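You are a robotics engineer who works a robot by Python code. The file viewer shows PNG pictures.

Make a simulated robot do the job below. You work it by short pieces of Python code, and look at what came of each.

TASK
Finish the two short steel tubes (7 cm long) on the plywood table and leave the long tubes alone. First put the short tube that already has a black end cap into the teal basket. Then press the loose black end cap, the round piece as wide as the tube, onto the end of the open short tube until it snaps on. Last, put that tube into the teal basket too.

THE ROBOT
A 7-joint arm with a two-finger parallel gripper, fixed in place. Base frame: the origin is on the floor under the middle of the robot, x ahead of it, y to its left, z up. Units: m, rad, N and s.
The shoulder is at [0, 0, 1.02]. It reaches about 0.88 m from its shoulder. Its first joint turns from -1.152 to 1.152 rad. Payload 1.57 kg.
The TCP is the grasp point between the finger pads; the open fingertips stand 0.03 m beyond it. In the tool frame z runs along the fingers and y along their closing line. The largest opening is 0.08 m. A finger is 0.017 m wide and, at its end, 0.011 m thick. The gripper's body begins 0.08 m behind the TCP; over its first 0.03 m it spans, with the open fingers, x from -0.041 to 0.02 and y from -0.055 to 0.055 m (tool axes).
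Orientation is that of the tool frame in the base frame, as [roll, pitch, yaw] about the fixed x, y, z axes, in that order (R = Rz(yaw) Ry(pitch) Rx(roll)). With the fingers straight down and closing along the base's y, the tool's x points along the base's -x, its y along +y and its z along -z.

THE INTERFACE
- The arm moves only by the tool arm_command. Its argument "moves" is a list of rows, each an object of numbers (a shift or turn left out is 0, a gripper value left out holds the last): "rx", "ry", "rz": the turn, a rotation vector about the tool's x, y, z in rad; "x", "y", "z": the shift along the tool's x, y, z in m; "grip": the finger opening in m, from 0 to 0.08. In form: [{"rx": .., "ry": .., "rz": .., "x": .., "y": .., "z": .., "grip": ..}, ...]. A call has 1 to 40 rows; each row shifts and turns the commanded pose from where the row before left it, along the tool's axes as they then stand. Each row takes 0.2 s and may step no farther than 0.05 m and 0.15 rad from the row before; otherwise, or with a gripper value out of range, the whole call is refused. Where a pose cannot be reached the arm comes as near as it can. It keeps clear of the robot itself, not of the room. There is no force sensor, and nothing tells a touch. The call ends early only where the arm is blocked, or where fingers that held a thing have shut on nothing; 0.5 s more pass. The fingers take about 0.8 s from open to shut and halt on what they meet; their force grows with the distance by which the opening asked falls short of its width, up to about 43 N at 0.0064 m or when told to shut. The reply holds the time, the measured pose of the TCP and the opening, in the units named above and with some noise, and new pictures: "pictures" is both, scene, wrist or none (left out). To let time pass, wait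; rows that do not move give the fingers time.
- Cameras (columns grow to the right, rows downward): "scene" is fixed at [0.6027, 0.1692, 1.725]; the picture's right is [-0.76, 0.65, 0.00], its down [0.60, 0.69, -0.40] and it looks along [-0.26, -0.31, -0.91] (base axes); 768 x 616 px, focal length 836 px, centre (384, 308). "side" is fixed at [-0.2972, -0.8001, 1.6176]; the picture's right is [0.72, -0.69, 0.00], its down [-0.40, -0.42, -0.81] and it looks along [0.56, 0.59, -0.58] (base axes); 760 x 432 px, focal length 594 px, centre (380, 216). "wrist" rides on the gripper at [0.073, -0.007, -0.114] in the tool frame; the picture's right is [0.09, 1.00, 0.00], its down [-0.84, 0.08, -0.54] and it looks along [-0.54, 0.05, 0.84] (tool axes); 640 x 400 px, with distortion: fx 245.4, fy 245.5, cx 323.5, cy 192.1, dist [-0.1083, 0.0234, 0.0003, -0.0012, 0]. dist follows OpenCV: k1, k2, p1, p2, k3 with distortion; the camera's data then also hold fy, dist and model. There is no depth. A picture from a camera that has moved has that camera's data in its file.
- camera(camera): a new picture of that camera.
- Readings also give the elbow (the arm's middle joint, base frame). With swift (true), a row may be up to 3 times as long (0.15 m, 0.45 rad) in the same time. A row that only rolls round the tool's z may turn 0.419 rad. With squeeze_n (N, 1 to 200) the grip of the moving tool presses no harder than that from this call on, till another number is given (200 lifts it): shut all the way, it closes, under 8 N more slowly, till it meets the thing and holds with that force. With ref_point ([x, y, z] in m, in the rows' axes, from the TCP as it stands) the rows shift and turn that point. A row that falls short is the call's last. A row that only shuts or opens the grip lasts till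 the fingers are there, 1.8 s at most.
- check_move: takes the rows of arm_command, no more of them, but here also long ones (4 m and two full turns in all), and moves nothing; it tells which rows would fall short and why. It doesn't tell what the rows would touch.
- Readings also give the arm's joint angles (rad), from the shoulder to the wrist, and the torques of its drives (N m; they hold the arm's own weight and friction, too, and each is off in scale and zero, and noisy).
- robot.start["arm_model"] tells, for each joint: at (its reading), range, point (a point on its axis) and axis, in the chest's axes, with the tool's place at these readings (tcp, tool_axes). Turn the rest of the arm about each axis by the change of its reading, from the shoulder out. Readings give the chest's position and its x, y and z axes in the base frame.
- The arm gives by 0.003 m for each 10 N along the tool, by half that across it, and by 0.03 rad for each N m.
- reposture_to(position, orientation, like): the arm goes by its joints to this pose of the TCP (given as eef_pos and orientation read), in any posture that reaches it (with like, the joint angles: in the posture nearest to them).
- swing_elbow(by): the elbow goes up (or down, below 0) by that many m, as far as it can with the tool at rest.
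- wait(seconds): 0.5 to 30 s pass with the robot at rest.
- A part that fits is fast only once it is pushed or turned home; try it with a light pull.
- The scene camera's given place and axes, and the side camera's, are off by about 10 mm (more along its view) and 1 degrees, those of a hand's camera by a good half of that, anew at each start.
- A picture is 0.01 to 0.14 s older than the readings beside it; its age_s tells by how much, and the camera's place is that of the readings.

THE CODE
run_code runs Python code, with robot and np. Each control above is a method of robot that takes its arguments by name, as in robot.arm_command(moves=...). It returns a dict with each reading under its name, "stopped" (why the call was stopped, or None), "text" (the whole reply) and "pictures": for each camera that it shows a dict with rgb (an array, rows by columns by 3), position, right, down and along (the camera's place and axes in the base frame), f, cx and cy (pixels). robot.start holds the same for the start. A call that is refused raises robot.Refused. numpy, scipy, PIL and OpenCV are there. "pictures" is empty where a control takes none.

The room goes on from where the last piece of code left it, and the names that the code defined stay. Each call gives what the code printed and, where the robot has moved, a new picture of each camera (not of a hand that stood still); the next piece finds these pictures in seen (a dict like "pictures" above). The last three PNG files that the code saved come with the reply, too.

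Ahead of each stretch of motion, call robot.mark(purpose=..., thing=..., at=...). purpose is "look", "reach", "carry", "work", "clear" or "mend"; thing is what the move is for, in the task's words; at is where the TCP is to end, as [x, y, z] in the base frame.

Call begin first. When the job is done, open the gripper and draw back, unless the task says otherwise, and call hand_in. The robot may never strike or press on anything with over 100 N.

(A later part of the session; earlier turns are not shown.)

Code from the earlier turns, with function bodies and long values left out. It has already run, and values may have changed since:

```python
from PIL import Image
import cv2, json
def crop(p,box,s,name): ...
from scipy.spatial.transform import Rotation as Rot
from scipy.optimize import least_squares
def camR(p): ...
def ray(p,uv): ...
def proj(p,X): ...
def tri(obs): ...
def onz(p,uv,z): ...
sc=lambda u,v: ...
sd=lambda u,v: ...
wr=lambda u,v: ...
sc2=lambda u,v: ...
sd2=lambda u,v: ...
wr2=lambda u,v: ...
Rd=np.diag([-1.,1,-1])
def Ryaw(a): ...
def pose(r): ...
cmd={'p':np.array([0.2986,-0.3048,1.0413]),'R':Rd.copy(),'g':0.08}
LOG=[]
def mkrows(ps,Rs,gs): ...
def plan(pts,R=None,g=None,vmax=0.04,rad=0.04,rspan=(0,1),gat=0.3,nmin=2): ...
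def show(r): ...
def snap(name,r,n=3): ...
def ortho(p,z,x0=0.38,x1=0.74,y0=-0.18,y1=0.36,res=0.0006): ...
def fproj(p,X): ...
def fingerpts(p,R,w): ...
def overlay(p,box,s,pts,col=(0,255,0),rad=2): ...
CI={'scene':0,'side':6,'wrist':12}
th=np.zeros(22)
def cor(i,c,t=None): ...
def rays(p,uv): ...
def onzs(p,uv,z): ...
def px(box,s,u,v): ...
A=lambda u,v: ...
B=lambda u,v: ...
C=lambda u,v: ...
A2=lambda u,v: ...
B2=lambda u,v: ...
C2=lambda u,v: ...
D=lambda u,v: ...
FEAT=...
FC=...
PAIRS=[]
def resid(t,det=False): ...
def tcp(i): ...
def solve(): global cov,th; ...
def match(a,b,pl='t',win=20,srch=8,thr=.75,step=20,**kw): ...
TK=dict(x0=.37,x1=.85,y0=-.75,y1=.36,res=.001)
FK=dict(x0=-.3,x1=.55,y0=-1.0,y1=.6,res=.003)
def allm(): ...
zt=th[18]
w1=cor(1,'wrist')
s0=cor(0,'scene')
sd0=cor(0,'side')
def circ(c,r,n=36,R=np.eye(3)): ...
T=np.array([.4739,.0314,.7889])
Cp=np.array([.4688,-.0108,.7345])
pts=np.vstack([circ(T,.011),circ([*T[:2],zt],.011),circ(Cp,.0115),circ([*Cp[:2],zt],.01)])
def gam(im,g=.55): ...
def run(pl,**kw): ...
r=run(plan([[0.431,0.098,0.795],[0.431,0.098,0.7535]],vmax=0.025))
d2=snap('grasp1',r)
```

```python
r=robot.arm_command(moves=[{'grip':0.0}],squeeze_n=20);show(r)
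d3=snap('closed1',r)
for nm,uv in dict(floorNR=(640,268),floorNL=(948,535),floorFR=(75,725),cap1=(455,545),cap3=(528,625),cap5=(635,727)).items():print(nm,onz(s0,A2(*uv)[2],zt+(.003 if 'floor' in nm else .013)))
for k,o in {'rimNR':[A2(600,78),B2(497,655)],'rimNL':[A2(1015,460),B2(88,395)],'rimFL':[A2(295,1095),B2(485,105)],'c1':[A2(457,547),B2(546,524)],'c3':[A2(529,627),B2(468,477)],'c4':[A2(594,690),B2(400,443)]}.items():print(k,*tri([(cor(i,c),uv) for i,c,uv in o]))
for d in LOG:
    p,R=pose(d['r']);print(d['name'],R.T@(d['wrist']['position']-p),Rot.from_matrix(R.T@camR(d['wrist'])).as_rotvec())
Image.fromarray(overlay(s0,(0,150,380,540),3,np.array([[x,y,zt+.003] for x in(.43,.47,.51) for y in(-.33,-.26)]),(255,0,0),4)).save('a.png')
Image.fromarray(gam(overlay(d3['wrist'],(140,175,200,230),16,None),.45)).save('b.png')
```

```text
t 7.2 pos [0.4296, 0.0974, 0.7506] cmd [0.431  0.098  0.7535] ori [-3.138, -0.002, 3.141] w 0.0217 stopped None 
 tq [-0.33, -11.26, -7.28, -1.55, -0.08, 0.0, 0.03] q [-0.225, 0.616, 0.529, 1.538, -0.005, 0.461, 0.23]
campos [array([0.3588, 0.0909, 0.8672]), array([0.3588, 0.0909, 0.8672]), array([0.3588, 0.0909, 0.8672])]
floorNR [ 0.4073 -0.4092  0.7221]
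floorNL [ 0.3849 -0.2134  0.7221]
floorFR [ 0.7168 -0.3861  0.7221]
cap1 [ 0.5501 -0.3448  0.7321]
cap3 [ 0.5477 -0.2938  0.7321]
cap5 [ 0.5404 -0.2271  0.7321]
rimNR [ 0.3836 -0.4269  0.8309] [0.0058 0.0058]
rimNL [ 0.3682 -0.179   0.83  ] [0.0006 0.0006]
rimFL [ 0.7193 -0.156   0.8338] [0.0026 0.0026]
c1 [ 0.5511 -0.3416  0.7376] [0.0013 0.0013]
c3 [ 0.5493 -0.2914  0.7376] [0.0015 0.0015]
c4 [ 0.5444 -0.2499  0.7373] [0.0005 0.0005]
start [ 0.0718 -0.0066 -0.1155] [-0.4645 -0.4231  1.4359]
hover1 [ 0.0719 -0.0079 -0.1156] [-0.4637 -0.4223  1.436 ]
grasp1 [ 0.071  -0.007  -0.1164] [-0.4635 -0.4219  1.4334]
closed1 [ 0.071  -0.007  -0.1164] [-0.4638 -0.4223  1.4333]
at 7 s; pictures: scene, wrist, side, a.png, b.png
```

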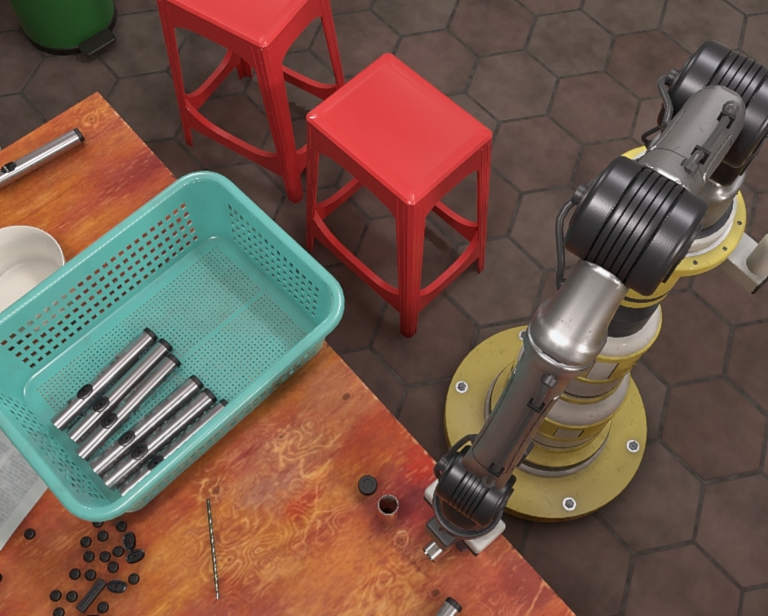

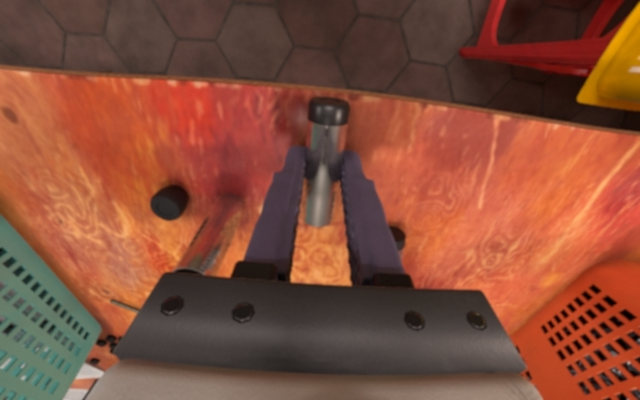

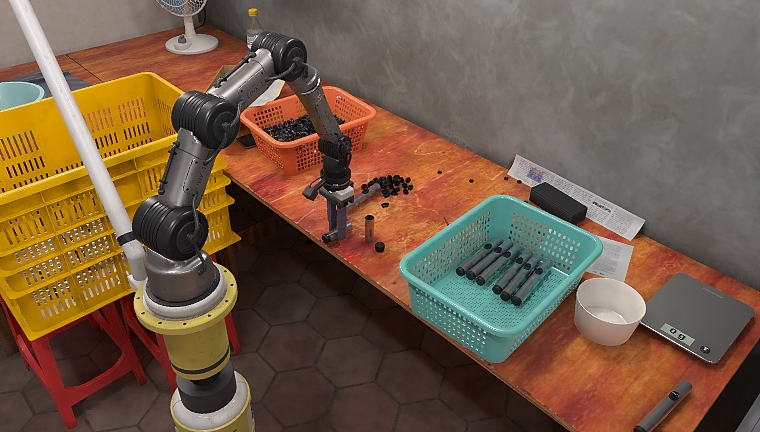

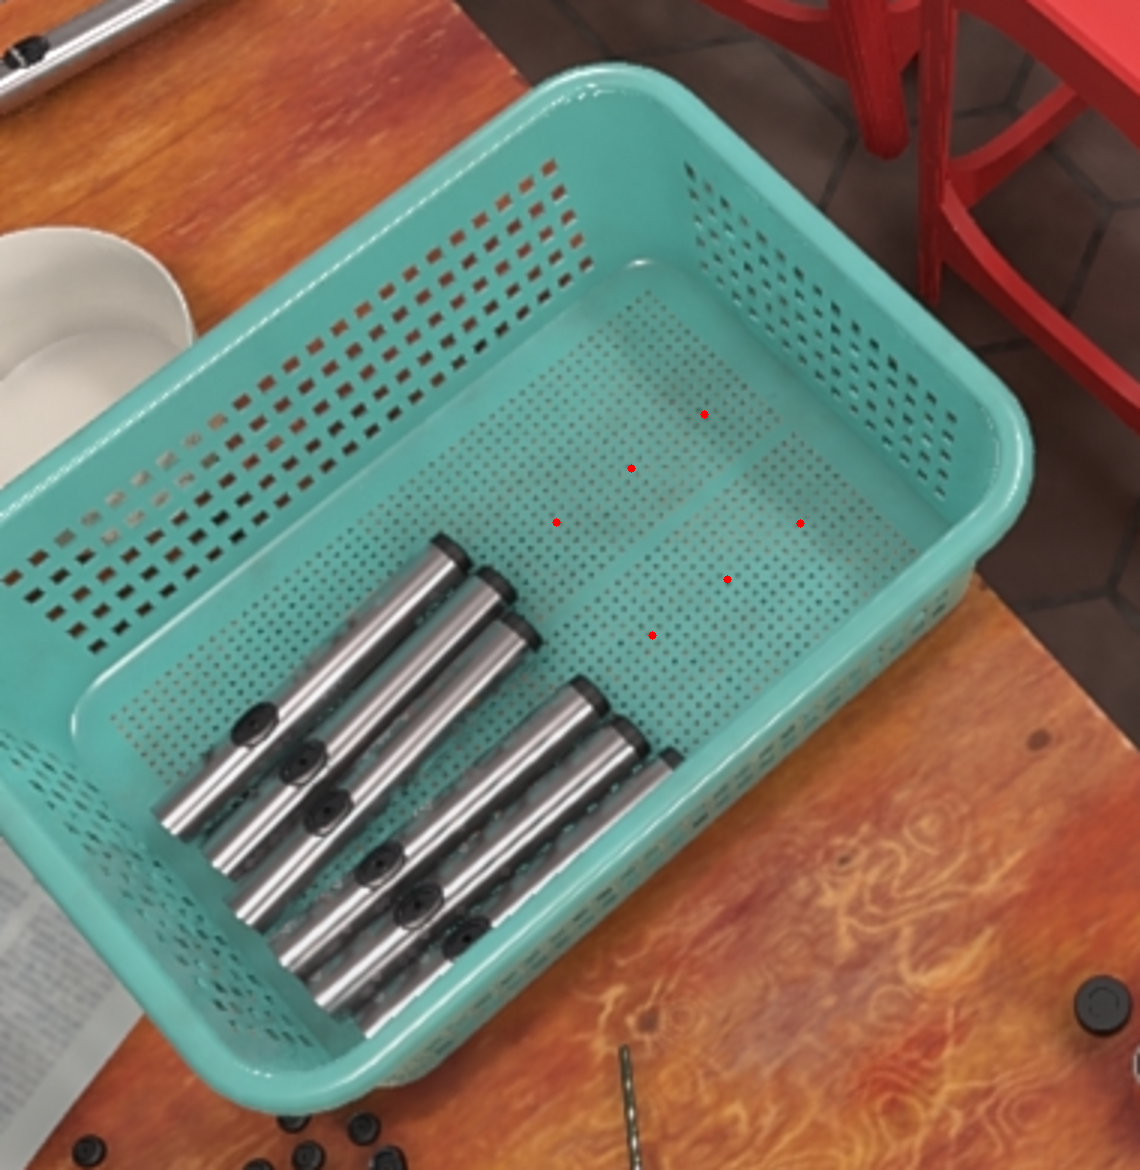

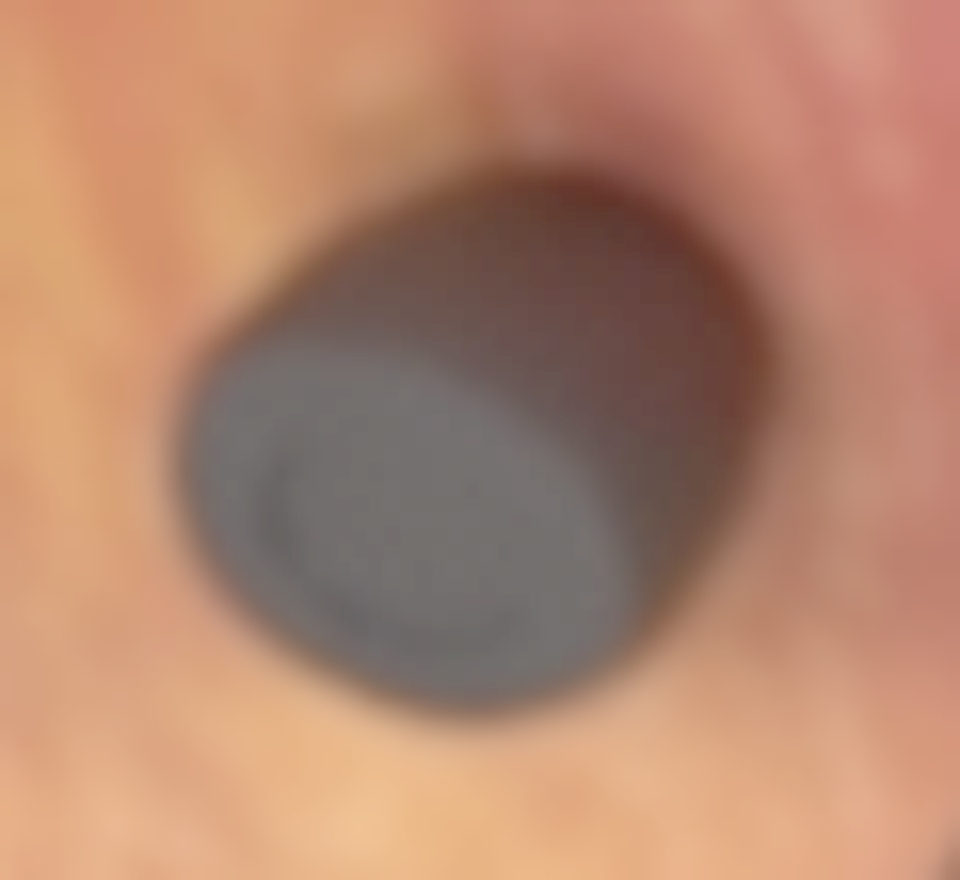

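```python
pl=plan([[0.431,0.098,0.90],[0.475,-0.335,0.90],[0.475,-0.335,0.763]],rad=0.06)
pl[0].append(np.array([0.475,-0.335,0.7595]));pl[1].append(Rd);pl[2].append(None)
print(len(pl[0]),robot.check_move(moves=mkrows(*pl))['text'])
robot.mark(purpose='carry',thing='short tube with the black end cap',at=[0.475,-0.335,0.757])
r=run(pl)
d4=snap('basket1',r)
Image.fromarray(overlay(d4['wrist'],(200,60,450,290),4,None)).save('a.png')
Image.fromarray(overlay(d4['side'],(390,200,560,370),6,None)).save('b.png')
```

```text
20 every row is in reach
t 11.7 pos [0.4762, -0.3367, 0.7581] cmd [ 0.475  -0.335   0.7595] ori [-3.138, -0.002, 3.141] w 0.0217 stopped None 
 tq [-0.38, -14.77, -8.64, -2.78, -0.05, 0.0, 0.05] q [0.614, 1.007, 0.281, 0.976, -0.003, 0.878, -0.611]
campos [array([ 0.4047, -0.3432,  0.8737]), array([ 0.4047, -0.3432,  0.8737]), array([ 0.4047, -0.3432,  0.8737])]
at 12 s; pictures: scene, wrist, side, a.png, b.png
```

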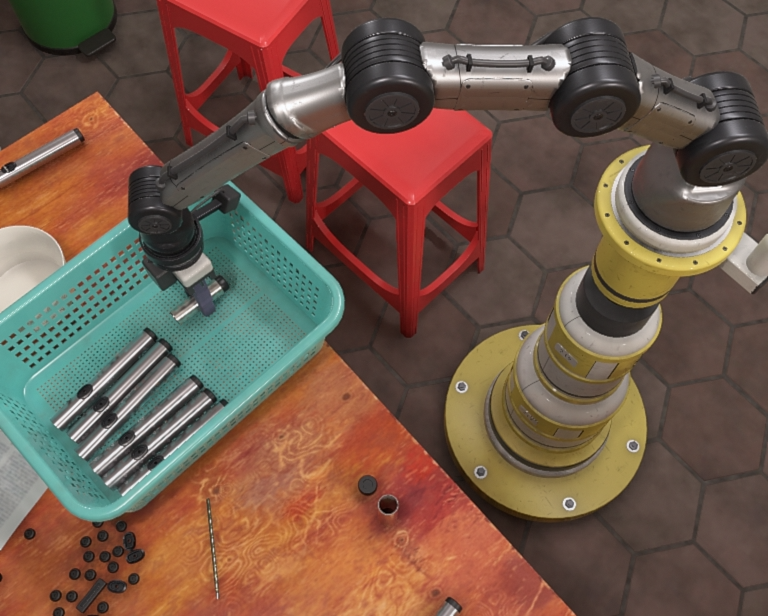

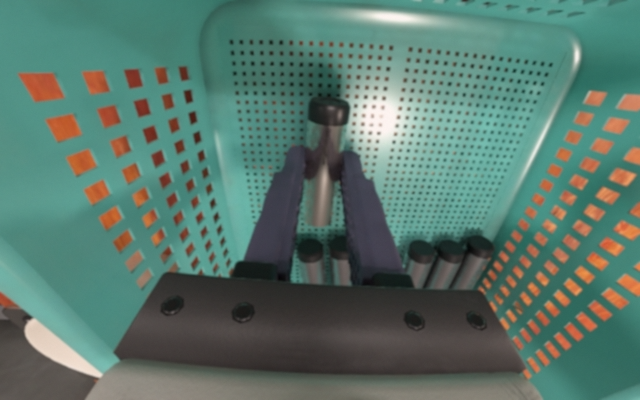

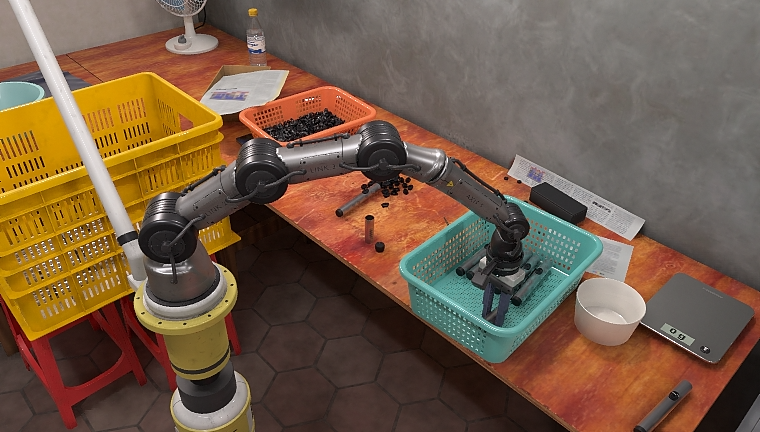

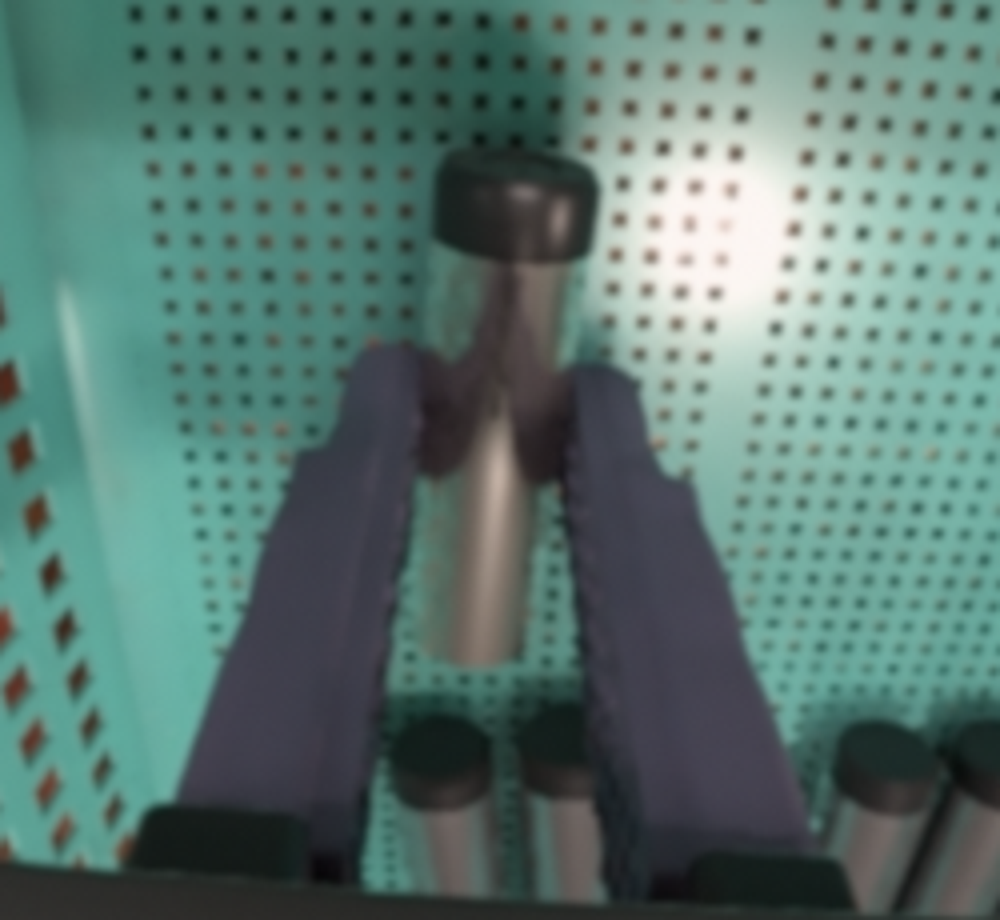

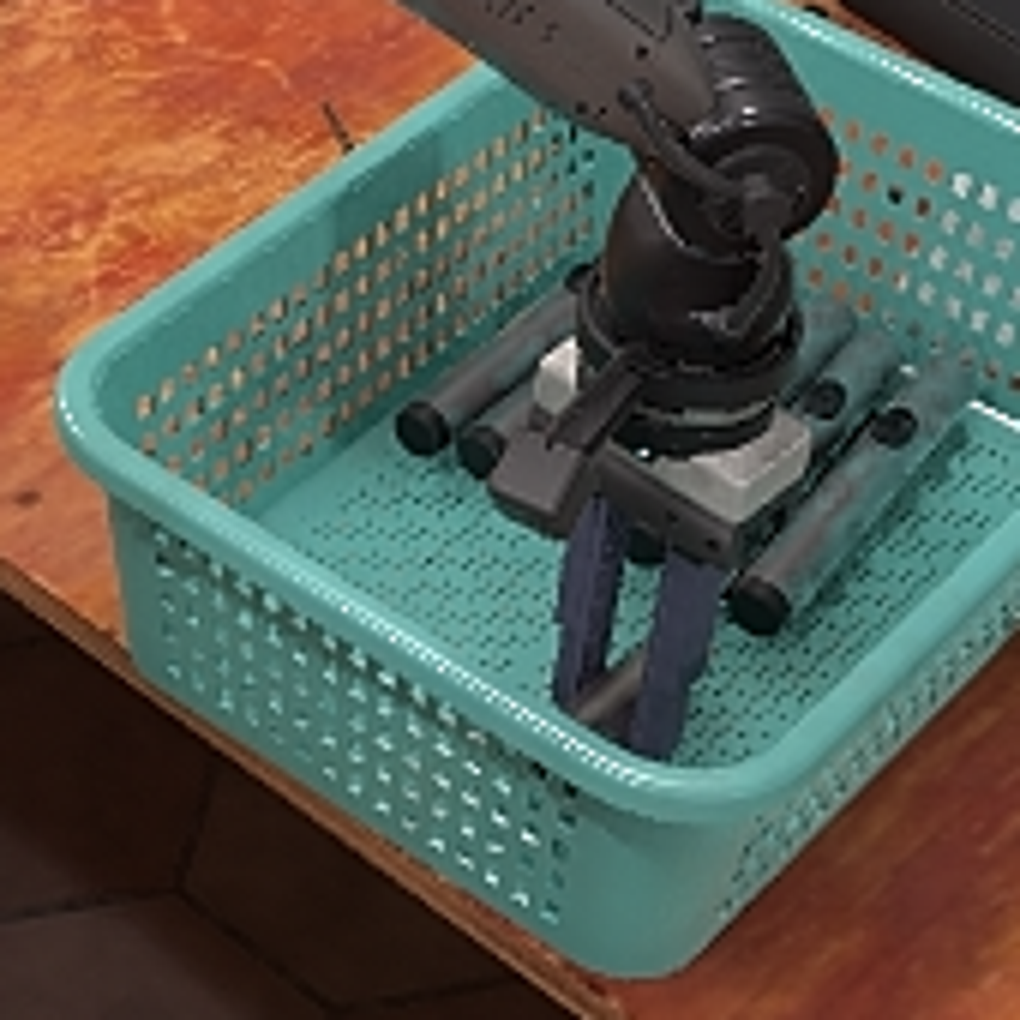

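```python
robot.mark(purpose='carry',thing='short tube with the black end cap',at=[0.475,-0.335,0.756])
q=np.array([0.475,-0.335,0.7575])
r=run(([q,q],[Rd,Rd],[None,0.042]))
d5=snap('released1',r,n=1)
R2=Ryaw(np.radians(60))
robot.mark(purpose='reach',thing='loose black end cap',at=[0.469,-0.011,0.759])
pl=plan([[0.475,-0.335,0.895],[0.469,-0.012,0.895],[0.469,-0.012,0.815]],R=R2,rad=0.055,rspan=(0.2,0.85))
print(len(pl[0]),robot.check_move(moves=mkrows(*pl))['text'])
r=run(pl)
d6=snap('hovercap',r)
Image.fromarray(overlay(cor(6,'wrist'),(230,60,420,240),6,pts,rad=1)).save('a.png')
Image.fromarray(overlay(cor(6,'side'),(335,160,425,260),10,pts,rad=1)).save('b.png')
```

```text
t 12.4 pos [0.4752, -0.3359, 0.7556] cmd [ 0.475  -0.335   0.7575] ori [-3.138, -0.002, 3.141] w 0.0416 stopped None 
 tq [-0.42, -14.5, -8.69, -2.79, -0.09, 0.06, -0.01] q [0.613, 1.005, 0.284, 0.981, -0.003, 0.869, -0.611]
campos [array([ 0.404 , -0.3429,  0.8717])]
15 every row is in reach
t 15.9 pos [0.4703, -0.0123, 0.8152] cmd [ 0.469 -0.012  0.815] ori [3.14, 0.001, -2.095] w 0.0416 stopped None 
 tq [-0.14, -11.46, -7.39, -2.04, -0.06, 0.0, -0.05] q [0.028, 0.588, 0.403, 1.504, 0.0, 0.646, -1.073]
campos [array([ 0.4416, -0.0797,  0.93  ]), array([ 0.4416, -0.0797,  0.93  ]), array([ 0.4416, -0.0797,  0.93  ])]
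at 16 s; pictures: scene, wrist, side, a.png, b.png
```

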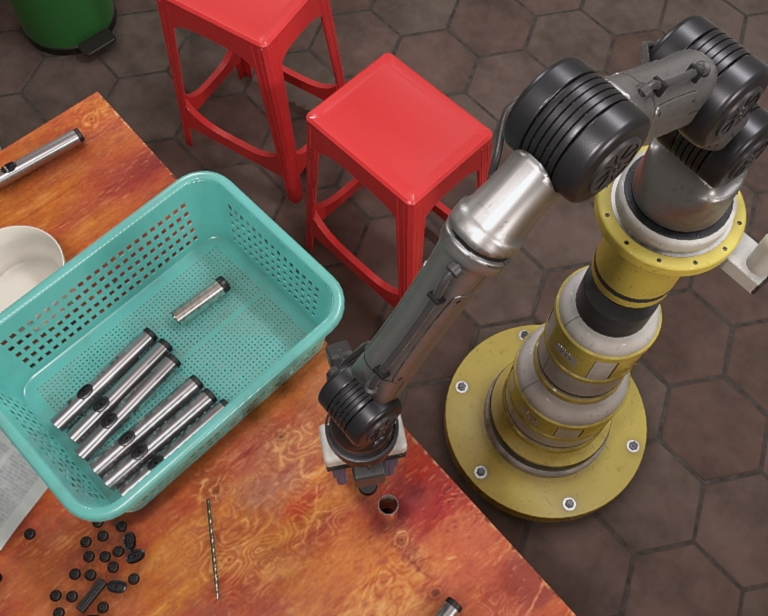

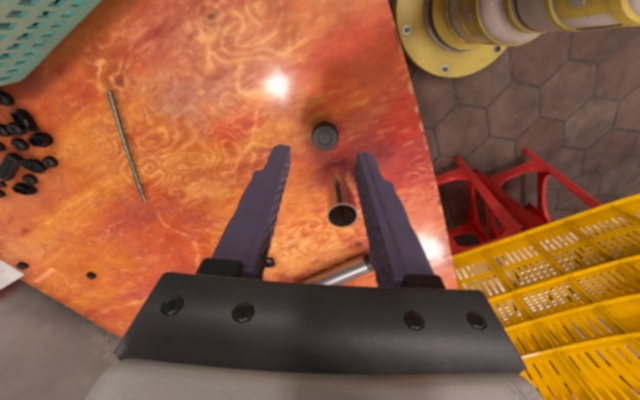

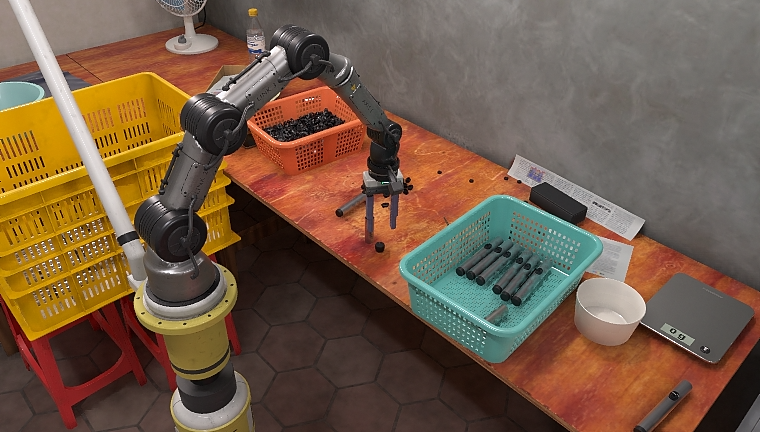

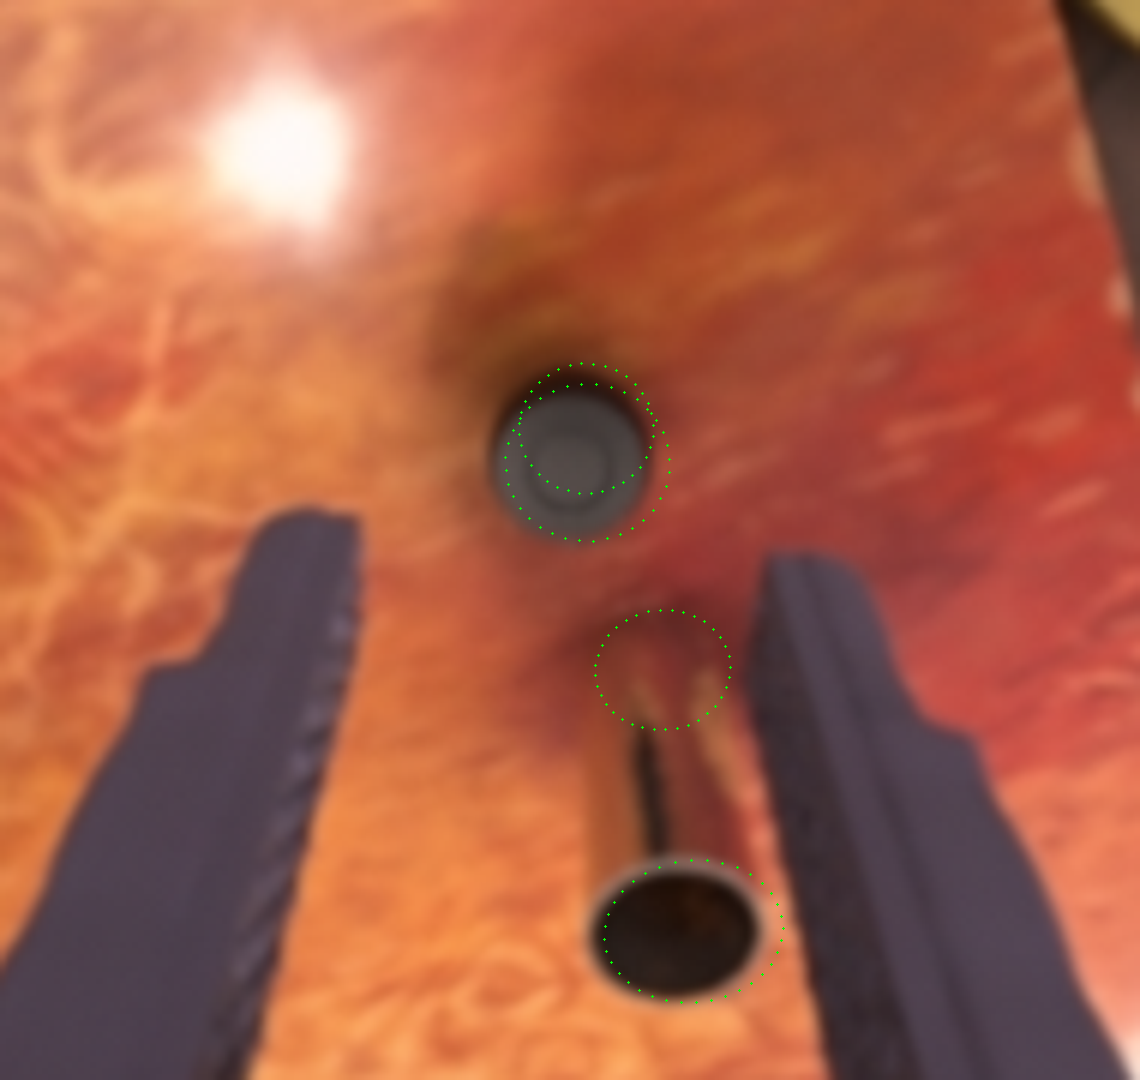

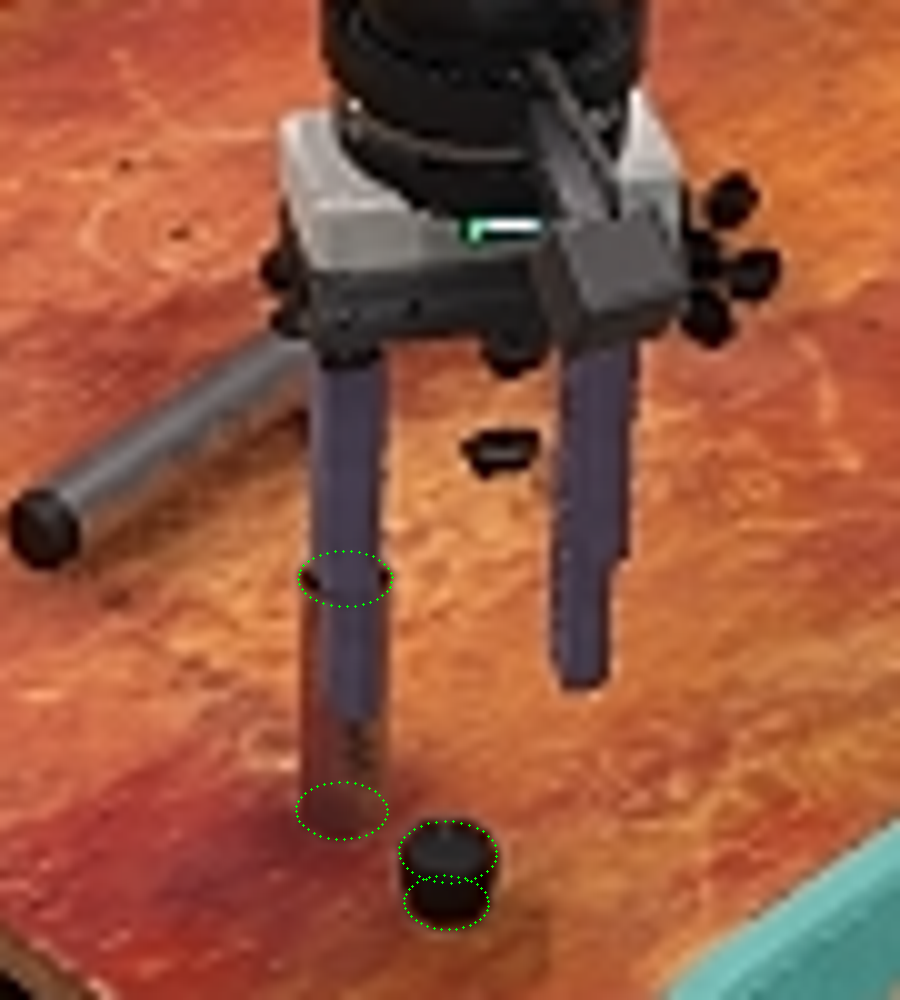

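```python
Rm=Rot.from_matrix([pose(d['r'])[1].T@camR(d['wrist']) for d in LOG]).mean().as_matrix()
ms=np.array([pose(d['r'])[1].T@(d['wrist']['position']-pose(d['r'])[0]) for d in LOG]);print(ms)
mnt=np.array([0.0727,-0.007,-0.1144])
def tcp0(i):
    w=LOG[i]['wrist'];R=camR(w)@Rm.T;return w['position']-R@mnt,R
for i,d in enumerate(LOG):
    p,R=tcp0(i);print(d['name'],'cam-cmd',(p-d['cmd'][0])*1e3,'eef-cmd',(np.array(d['r']['eef_pos'])-d['cmd'][0])*1e3,Rot.from_matrix(R@d['cmd'][1].T).as_rotvec())
SN=[0,1,2,6]
th=np.r_[th[:22],np.zeros(6*len(SN))]
def tcp(i,t=None):
    t=th if t is None else t
    p,R=tcp0(i)
    if i in SN:
        k=22+6*SN.index(i);p=p+t[k:k+3];R=Rot.from_rotvec(t[k+3:k+6]).as_matrix()@R
    return p,R
def cor(i,c,t=None):
    t=th if t is None else t
    p=LOG[i][c];k=CI[c];q=dict(p)
    if c=='wrist':
        a,Q=tcp(i,t);o=a+Q@mnt;R=Q@Rm
    else:o=p['position'];R=camR(p)
    R2=R@Rot.from_rotvec(t[k:k+3]).as_matrix()
    q['position']=o+R@t[k+3:k+6];q['right'],q['down'],q['along']=R2.T
    return q
def resid(t,det=False):
    cams={}
    def cm(i,c):
        if (i,c) not in cams:cams[i,c]=cor(i,c,t)
        return cams[i,c]
    out={}
    out['prior']=np.r_[t[0:3]/.015,t[3:6]/[.01,.01,.02],t[6:9]/.015,t[9:12]/[.01,.01,.02],t[12:15]/.01,t[15:18]/[.005,.005,.008],(t[19]-.03)/.0003,(t[20]-.0085)/.0005,(t[21]-.001)/.002]
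    out['pose']=(t[22:].reshape(-1,6)/[.0005,.0005,.0005,.0015,.0015,.0015]).ravel()
    e=[]
    for k,o in FEAT.items():
        X=tri([(cm(i,c),uv) for i,c,uv in o])[0]
        e+=[(fproj(cm(i,c),X)[0]-uv)/.5 for i,c,uv in o]
    out['feat']=np.ravel(e)
    e=[]
    for i,c,uv,sx,sy in FC:
        p,R=tcp(i,t);X=p+R@np.array([sx*t[20],sy*(LOG[i]['r']['width']/2+t[21]),t[19]])
        e.append((fproj(cm(i,c),X)[0]-uv)/.5)
    out['fing']=np.ravel(e)
    for n,(a,b,ua,ub,pl) in enumerate(PAIRS):
        X=onzs(cm(*a),ua,t[18] if pl=='t' else 0)
        out[(a,b,pl)]=((fproj(cm(*b),X)-ub)/(.35*max(1,np.sqrt(len(ua)/30)))).ravel()
    return out if det else np.concatenate(list(out.values()))
E=lambda u,v:(6,'wrist',px((230,60),6,u,v))
FEAT['tubetop'].append(E(675,932));FEAT['captop']+=[E(571,466),(2,'wrist',px((140,175),16,412,520))]
FC+=[(*E(360,515),1,-1),(*E(768,552),1,1),(*E(745,675),-1,1)]
for a,b in [((6,'wrist'),(0,'scene')),((6,'wrist'),(1,'wrist')),((6,'wrist'),(1,'side')),((2,'wrist'),(0,'scene')),((2,'wrist'),(1,'wrist')),((2,'wrist'),(6,'wrist'))]:
    match(a,b,win=14,step=12,**TK)
solve()
for k in('tubetop','captop'):print(k,*tri([(cor(i,c),uv) for i,c,uv in FEAT[k]]))
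for i in SN:print(i,tcp(i)[0],(tcp(i)[0]-LOG[i]['cmd'][0])*1e3,Rot.from_matrix(tcp(i)[1]@LOG[i]['cmd'][1].T).as_rotvec())
```

```text
[[ 0.0718 -0.0066 -0.1155]
 [ 0.0719 -0.0079 -0.1156]
 [ 0.071  -0.007  -0.1164]
 [ 0.071  -0.007  -0.1164]
 [ 0.0717 -0.007  -0.1154]
 [ 0.0714 -0.0075 -0.1159]
 [ 0.0726 -0.0087 -0.1149]]
start cam-cmd [0.8899 0.1658 1.4551] eef-cmd [-0.1 -0.2  0.3] [ 0.0003 -0.0007 -0.001 ]
hover1 cam-cmd [ 0.8556  1.8366 -0.5823] eef-cmd [ 0.1  2.7 -1.8] [-0.0028  0.0023 -0.002 ]
grasp1 cam-cmd [ 0.2113 -0.453  -0.704 ] eef-cmd [-1.4 -0.6 -2.7] [-0.0034  0.0025  0.0004]
closed1 cam-cmd [ 0.2737 -0.456  -0.8647] eef-cmd [-1.4 -0.6 -2.9] [-0.0034  0.002   0.0004]
basket1 cam-cmd [ 2.1607 -1.577  -0.3741] eef-cmd [ 1.2 -1.7 -1.4] [-0.0027  0.0021 -0.001 ]
released1 cam-cmd [ 1.7376 -1.4495 -0.2084] eef-cmd [ 0.2 -0.9 -1.9] [-0.0047 -0.0003 -0.0002]
hovercap cam-cmd [ 2.8379 -1.3725  0.5099] eef-cmd [ 1.3 -0.3  0.2] [-0.0013  0.0002  0.0004]
(6, 'wrist') (0, 'scene') t 174
(6, 'wrist') (1, 'wrist') t 143
(6, 'wrist') (1, 'side') t 170
(2, 'wrist') (0, 'scene') t 162
(2, 'wrist') (1, 'wrist') t 297
(2, 'wrist') (6, 'wrist') t 101
th [ 0.0182  0.0089  0.0071 -0.0045  0.0061 -0.0036 -0.0066  0.0133 -0.0179 -0.0073 -0.0056  0.0121  0.0068  0.0033 -0.0027  0.0005  0.0057 -0.0006
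  0.7202  0.03    0.0079  0.0011  0.0002 -0.0002 -0.0006 -0.0005  0.0009 -0.0001  0.0007  0.0003  0.0005 -0.0007 -0.0003  0.0017 -0.0003 -0.0002
 -0.0001  0.0005 -0.0002 -0.0004 -0.0004  0.0001  0.0002  0.0006  0.0007 -0.0011] 
sd [0.0015 0.0018 0.0015 0.0018 0.0015 0.0015 0.0008 0.0016 0.0012 0.0021 0.0012 0.0019 0.001  0.0012 0.0016 0.0002 0.0003 0.0007 0.0007 0.0003 0.0001
 0.0002 0.0005 0.0005 0.0005 0.0009 0.001  0.0009 0.0005 0.0004 0.0003 0.001  0.001  0.0009 0.0005 0.0003 0.0003 0.0009 0.001  0.0009 0.0004 0.0004
 0.0003 0.0012 0.0011 0.001 ]
{'prior': (10, 0.67), 'pose': (12, 0.62), 'feat': (32, 0.61), 'fing': (15, 0.64), ((1, 'wrist'), (0, 'scene'), 't'): (251, 0.18), ((1, 'wrist'), (0, 'wrist'), 't'): (221, 0.16), ((1, 'wrist'), (0, 'side'), 't'): (237, 0.11), ((0, 'scene'), (0, 'wrist'), 't'): (178, 0.16), ((0, 'scene'), (1, 'side'), 't'): (259, 0.07), ((1, 'side'), (0, 'wrist'), 't'): (292, 0.18), ((1, 'wrist'), (0, 'wrist'), 'f'): (9, 1.16), ((6, 'wrist'), (0, 'scene'), 't'): (174, 0.14), ((6, 'wrist'), (1, 'wrist'), 't'): (143, 0.22), ((6, 'wrist'), (1, 'side'), 't'): (170, 0.08), ((2, 'wrist'), (0, 'scene'), 't'): (162, 0.14), ((2, 'wrist'), (1, 'wrist'), 't'): (297, 0.12), ((2, 'wrist'), (6, 'wrist'), 't'): (101, 0.45)}
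tubetop [0.476  0.0318 0.7898] [0.0002 0.0009 0.0004 0.0007 0.0002]
captop [ 0.4708 -0.0104  0.7358] [0.0003 0.0009 0.0011 0.0008 0.0001 0.0005]
0 [ 0.2997 -0.3049  1.0422] [ 1.0559 -0.0709  0.8996] [-0.0002  0.0001 -0.0011]
1 [0.4335 0.1122 0.8399] [ 1.5364  2.1597 -0.105 ] [-0.0034  0.002  -0.0003]
2 [0.4309 0.0974 0.7527] [-0.1284 -0.6345 -0.7778] [-0.0028  0.0023  0.    ]
6 [ 0.4715 -0.0133  0.8157] [ 2.4751 -1.28    0.6776] [-0.0007  0.0009 -0.0007]
at 16 s; pictures: none, as the robot has not moved
```

```python
zt=0.7202
T=np.array([.476,.0318,.790]);Cp=np.array([.4708,-.0104,.7360])
cpts=np.vstack([circ(Cp,.0105),circ(Cp-[0,0,.009],.0115),circ([*Cp[:2],zt],.0095)])
a=overlay(cor(2,'wrist'),(140,175,200,230),14,cpts,rad=1)
b=overlay(cor(0,'side'),(368,235,392,257),35,cpts,rad=1)
Image.fromarray(gam(np.hstack([a,b]),.6)).save('a.png')
Rx=np.array([[0,0,1.],[1,0,0],[0,1,0]])
lp=np.vstack([circ([x,.0995,zt+.0113],rr,R=Rx) for x,rr in((.391,.0113),(.400,.0113),(.470,.011))])
a=overlay(cor(2,'wrist'),(290,85,370,235),7,lp,rad=1)
b=overlay(cor(0,'scene'),(418,497,493,572),14,lp,rad=1)
Image.fromarray(gam(np.hstack([a,b]),.7)).save('b.png')
```

```text
at 16 s; pictures: a.png, b.png
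```

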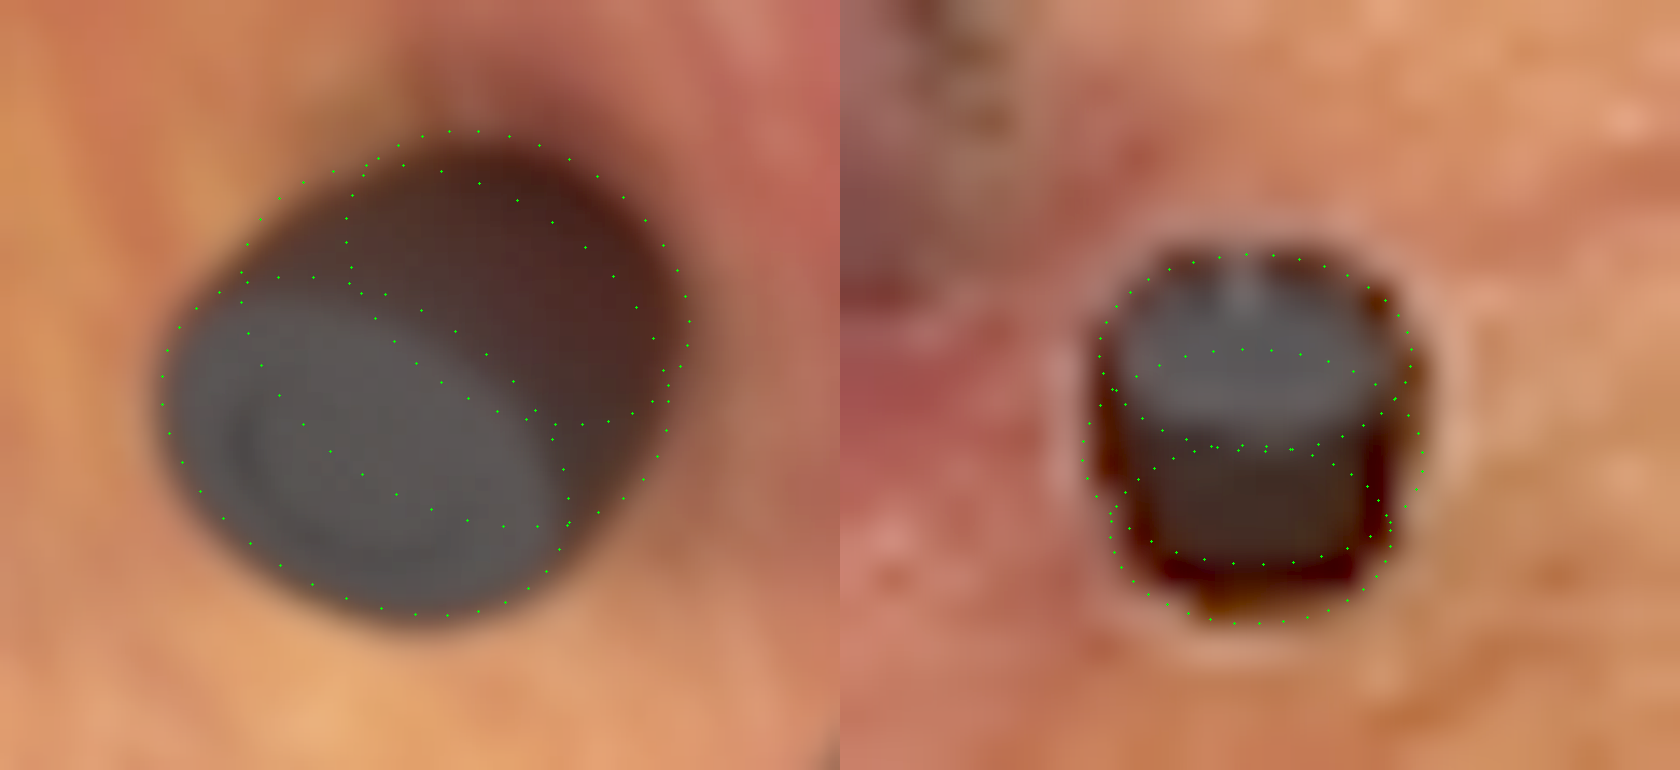

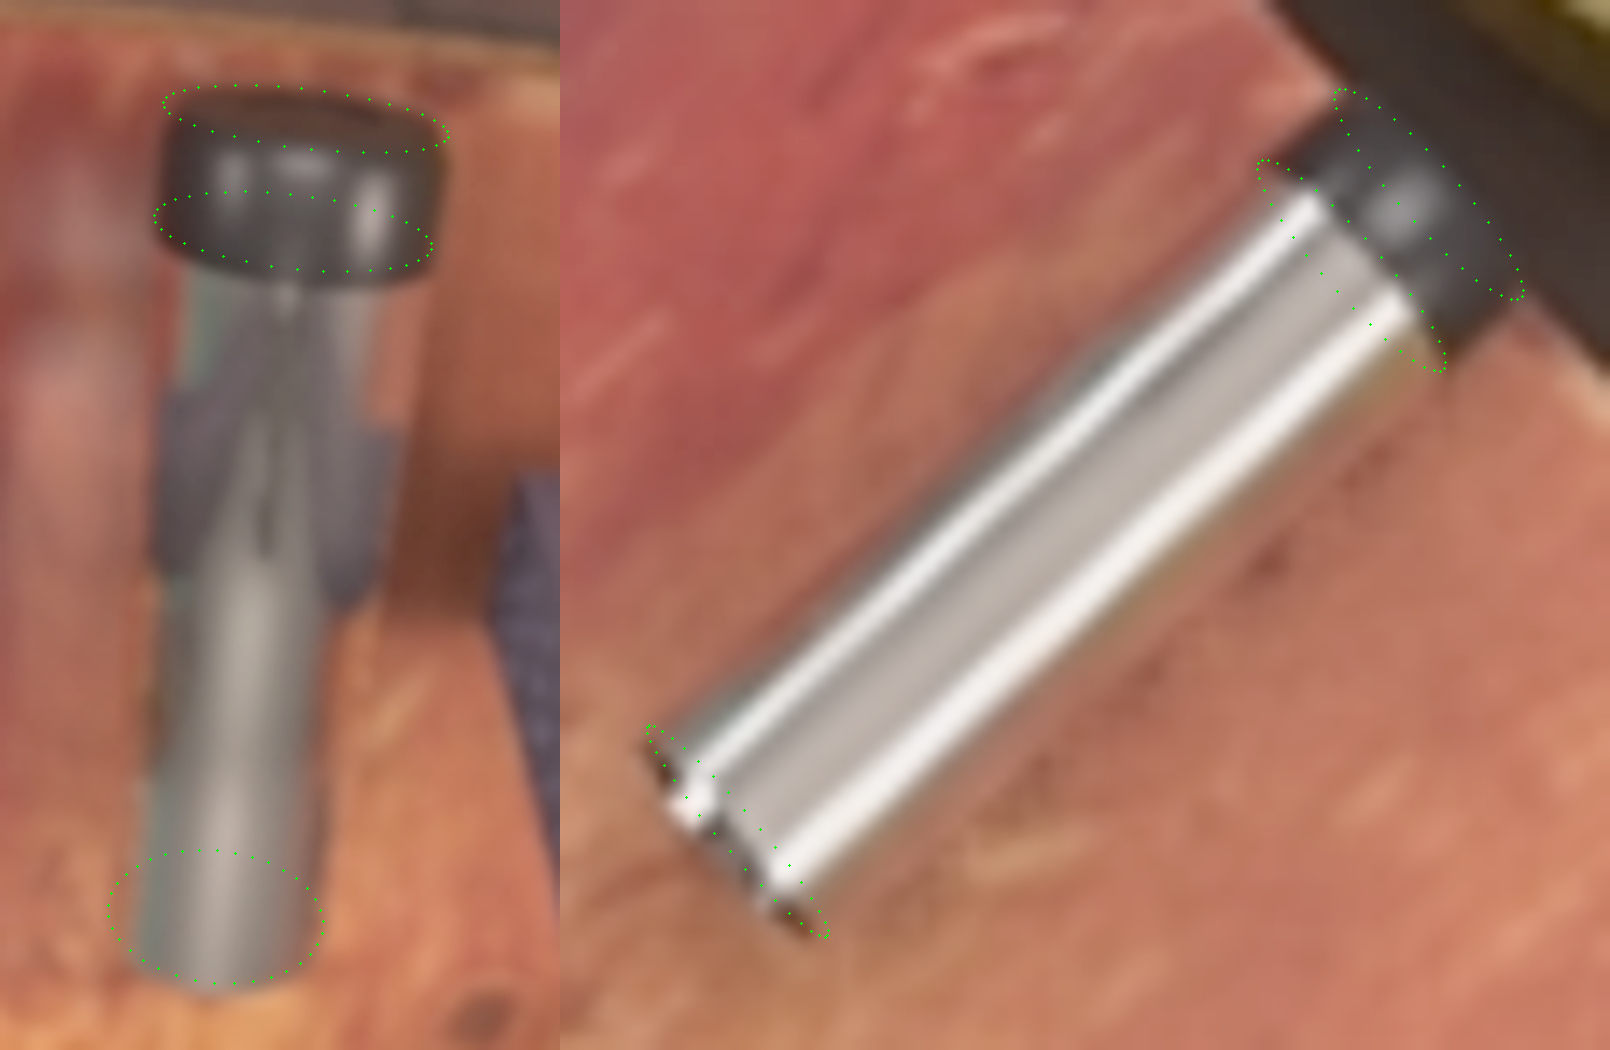

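```python
robot.mark(purpose='reach',thing='loose black end cap',at=[0.4705,-0.0104,0.758])
r=run(plan([[0.4693,-0.0098,0.758]],vmax=0.02))
d7=snap('atcap',r)
def addsnap(i,refs=((6,'wrist'),(0,'scene'),(1,'wrist'))):
    global th
    SN.append(i);th=np.r_[th,np.zeros(6)]
    for b in refs:match((i,'wrist'),b,win=14,step=12,**TK)
    s=least_squares(resid,th,loss='soft_l1',x_scale=.01);th=s.x
    p,R=tcp(i);print('table',th[18],'tcp',p,'-cmd',(p-LOG[i]['cmd'][0])*1e3,'rot',Rot.from_matrix(R@LOG[i]['cmd'][1].T).as_rotvec(),'pert',th[-6:])
addsnap(7)
for k in('tubetop','captop'):print(k,*tri([(cor(i,c),uv) for i,c,uv in FEAT[k]]))
p,R=tcp(7);print('cap in tool',R.T@(Cp-p))
Image.fromarray(gam(overlay(cor(7,'wrist'),(265,115,385,205),10,np.vstack([cpts,fingerpts(p,R,r['width']+.002)]),rad=1),.7)).save('a.png')
Image.fromarray(overlay(cor(7,'side'),(350,205,410,260),16,None)).save('b.png')
```

```text
t 17.3 pos [0.47, -0.0099, 0.7575] cmd [ 0.4693 -0.0098  0.758 ] ori [3.14, 0.001, -2.095] w 0.0416 stopped None 
 tq [-0.26, -12.27, -7.7, -1.92, -0.11, -0.02, 0.02] q [0.021, 0.688, 0.454, 1.466, 0.0, 0.534, -1.068]
campos [array([ 0.4398, -0.0768,  0.8704]), array([ 0.4398, -0.0768,  0.8704]), array([ 0.4398, -0.0768,  0.8704])]
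(7, 'wrist') (6, 'wrist') t 232
(7, 'wrist') (0, 'scene') t 123
(7, 'wrist') (1, 'wrist') t 75
table 0.7201458110172543 tcp [ 0.4708 -0.0105  0.7574] -cmd [ 1.4605 -0.6955 -0.5668] rot [-0.0004 -0.0004 -0.0006] pert [ 0.0006 -0.0002  0.0014 -0.0004  0.0004 -0.001 ]
tubetop [0.4757 0.0319 0.7897] [0.0002 0.0009 0.0004 0.0007 0.0002]
captop [ 0.4704 -0.0103  0.7357] [0.0003 0.0009 0.0011 0.0008 0.0001 0.0005]
cap in tool [-0.0001  0.      0.0214]
at 17 s; pictures: scene, wrist, side, a.png, b.png
```

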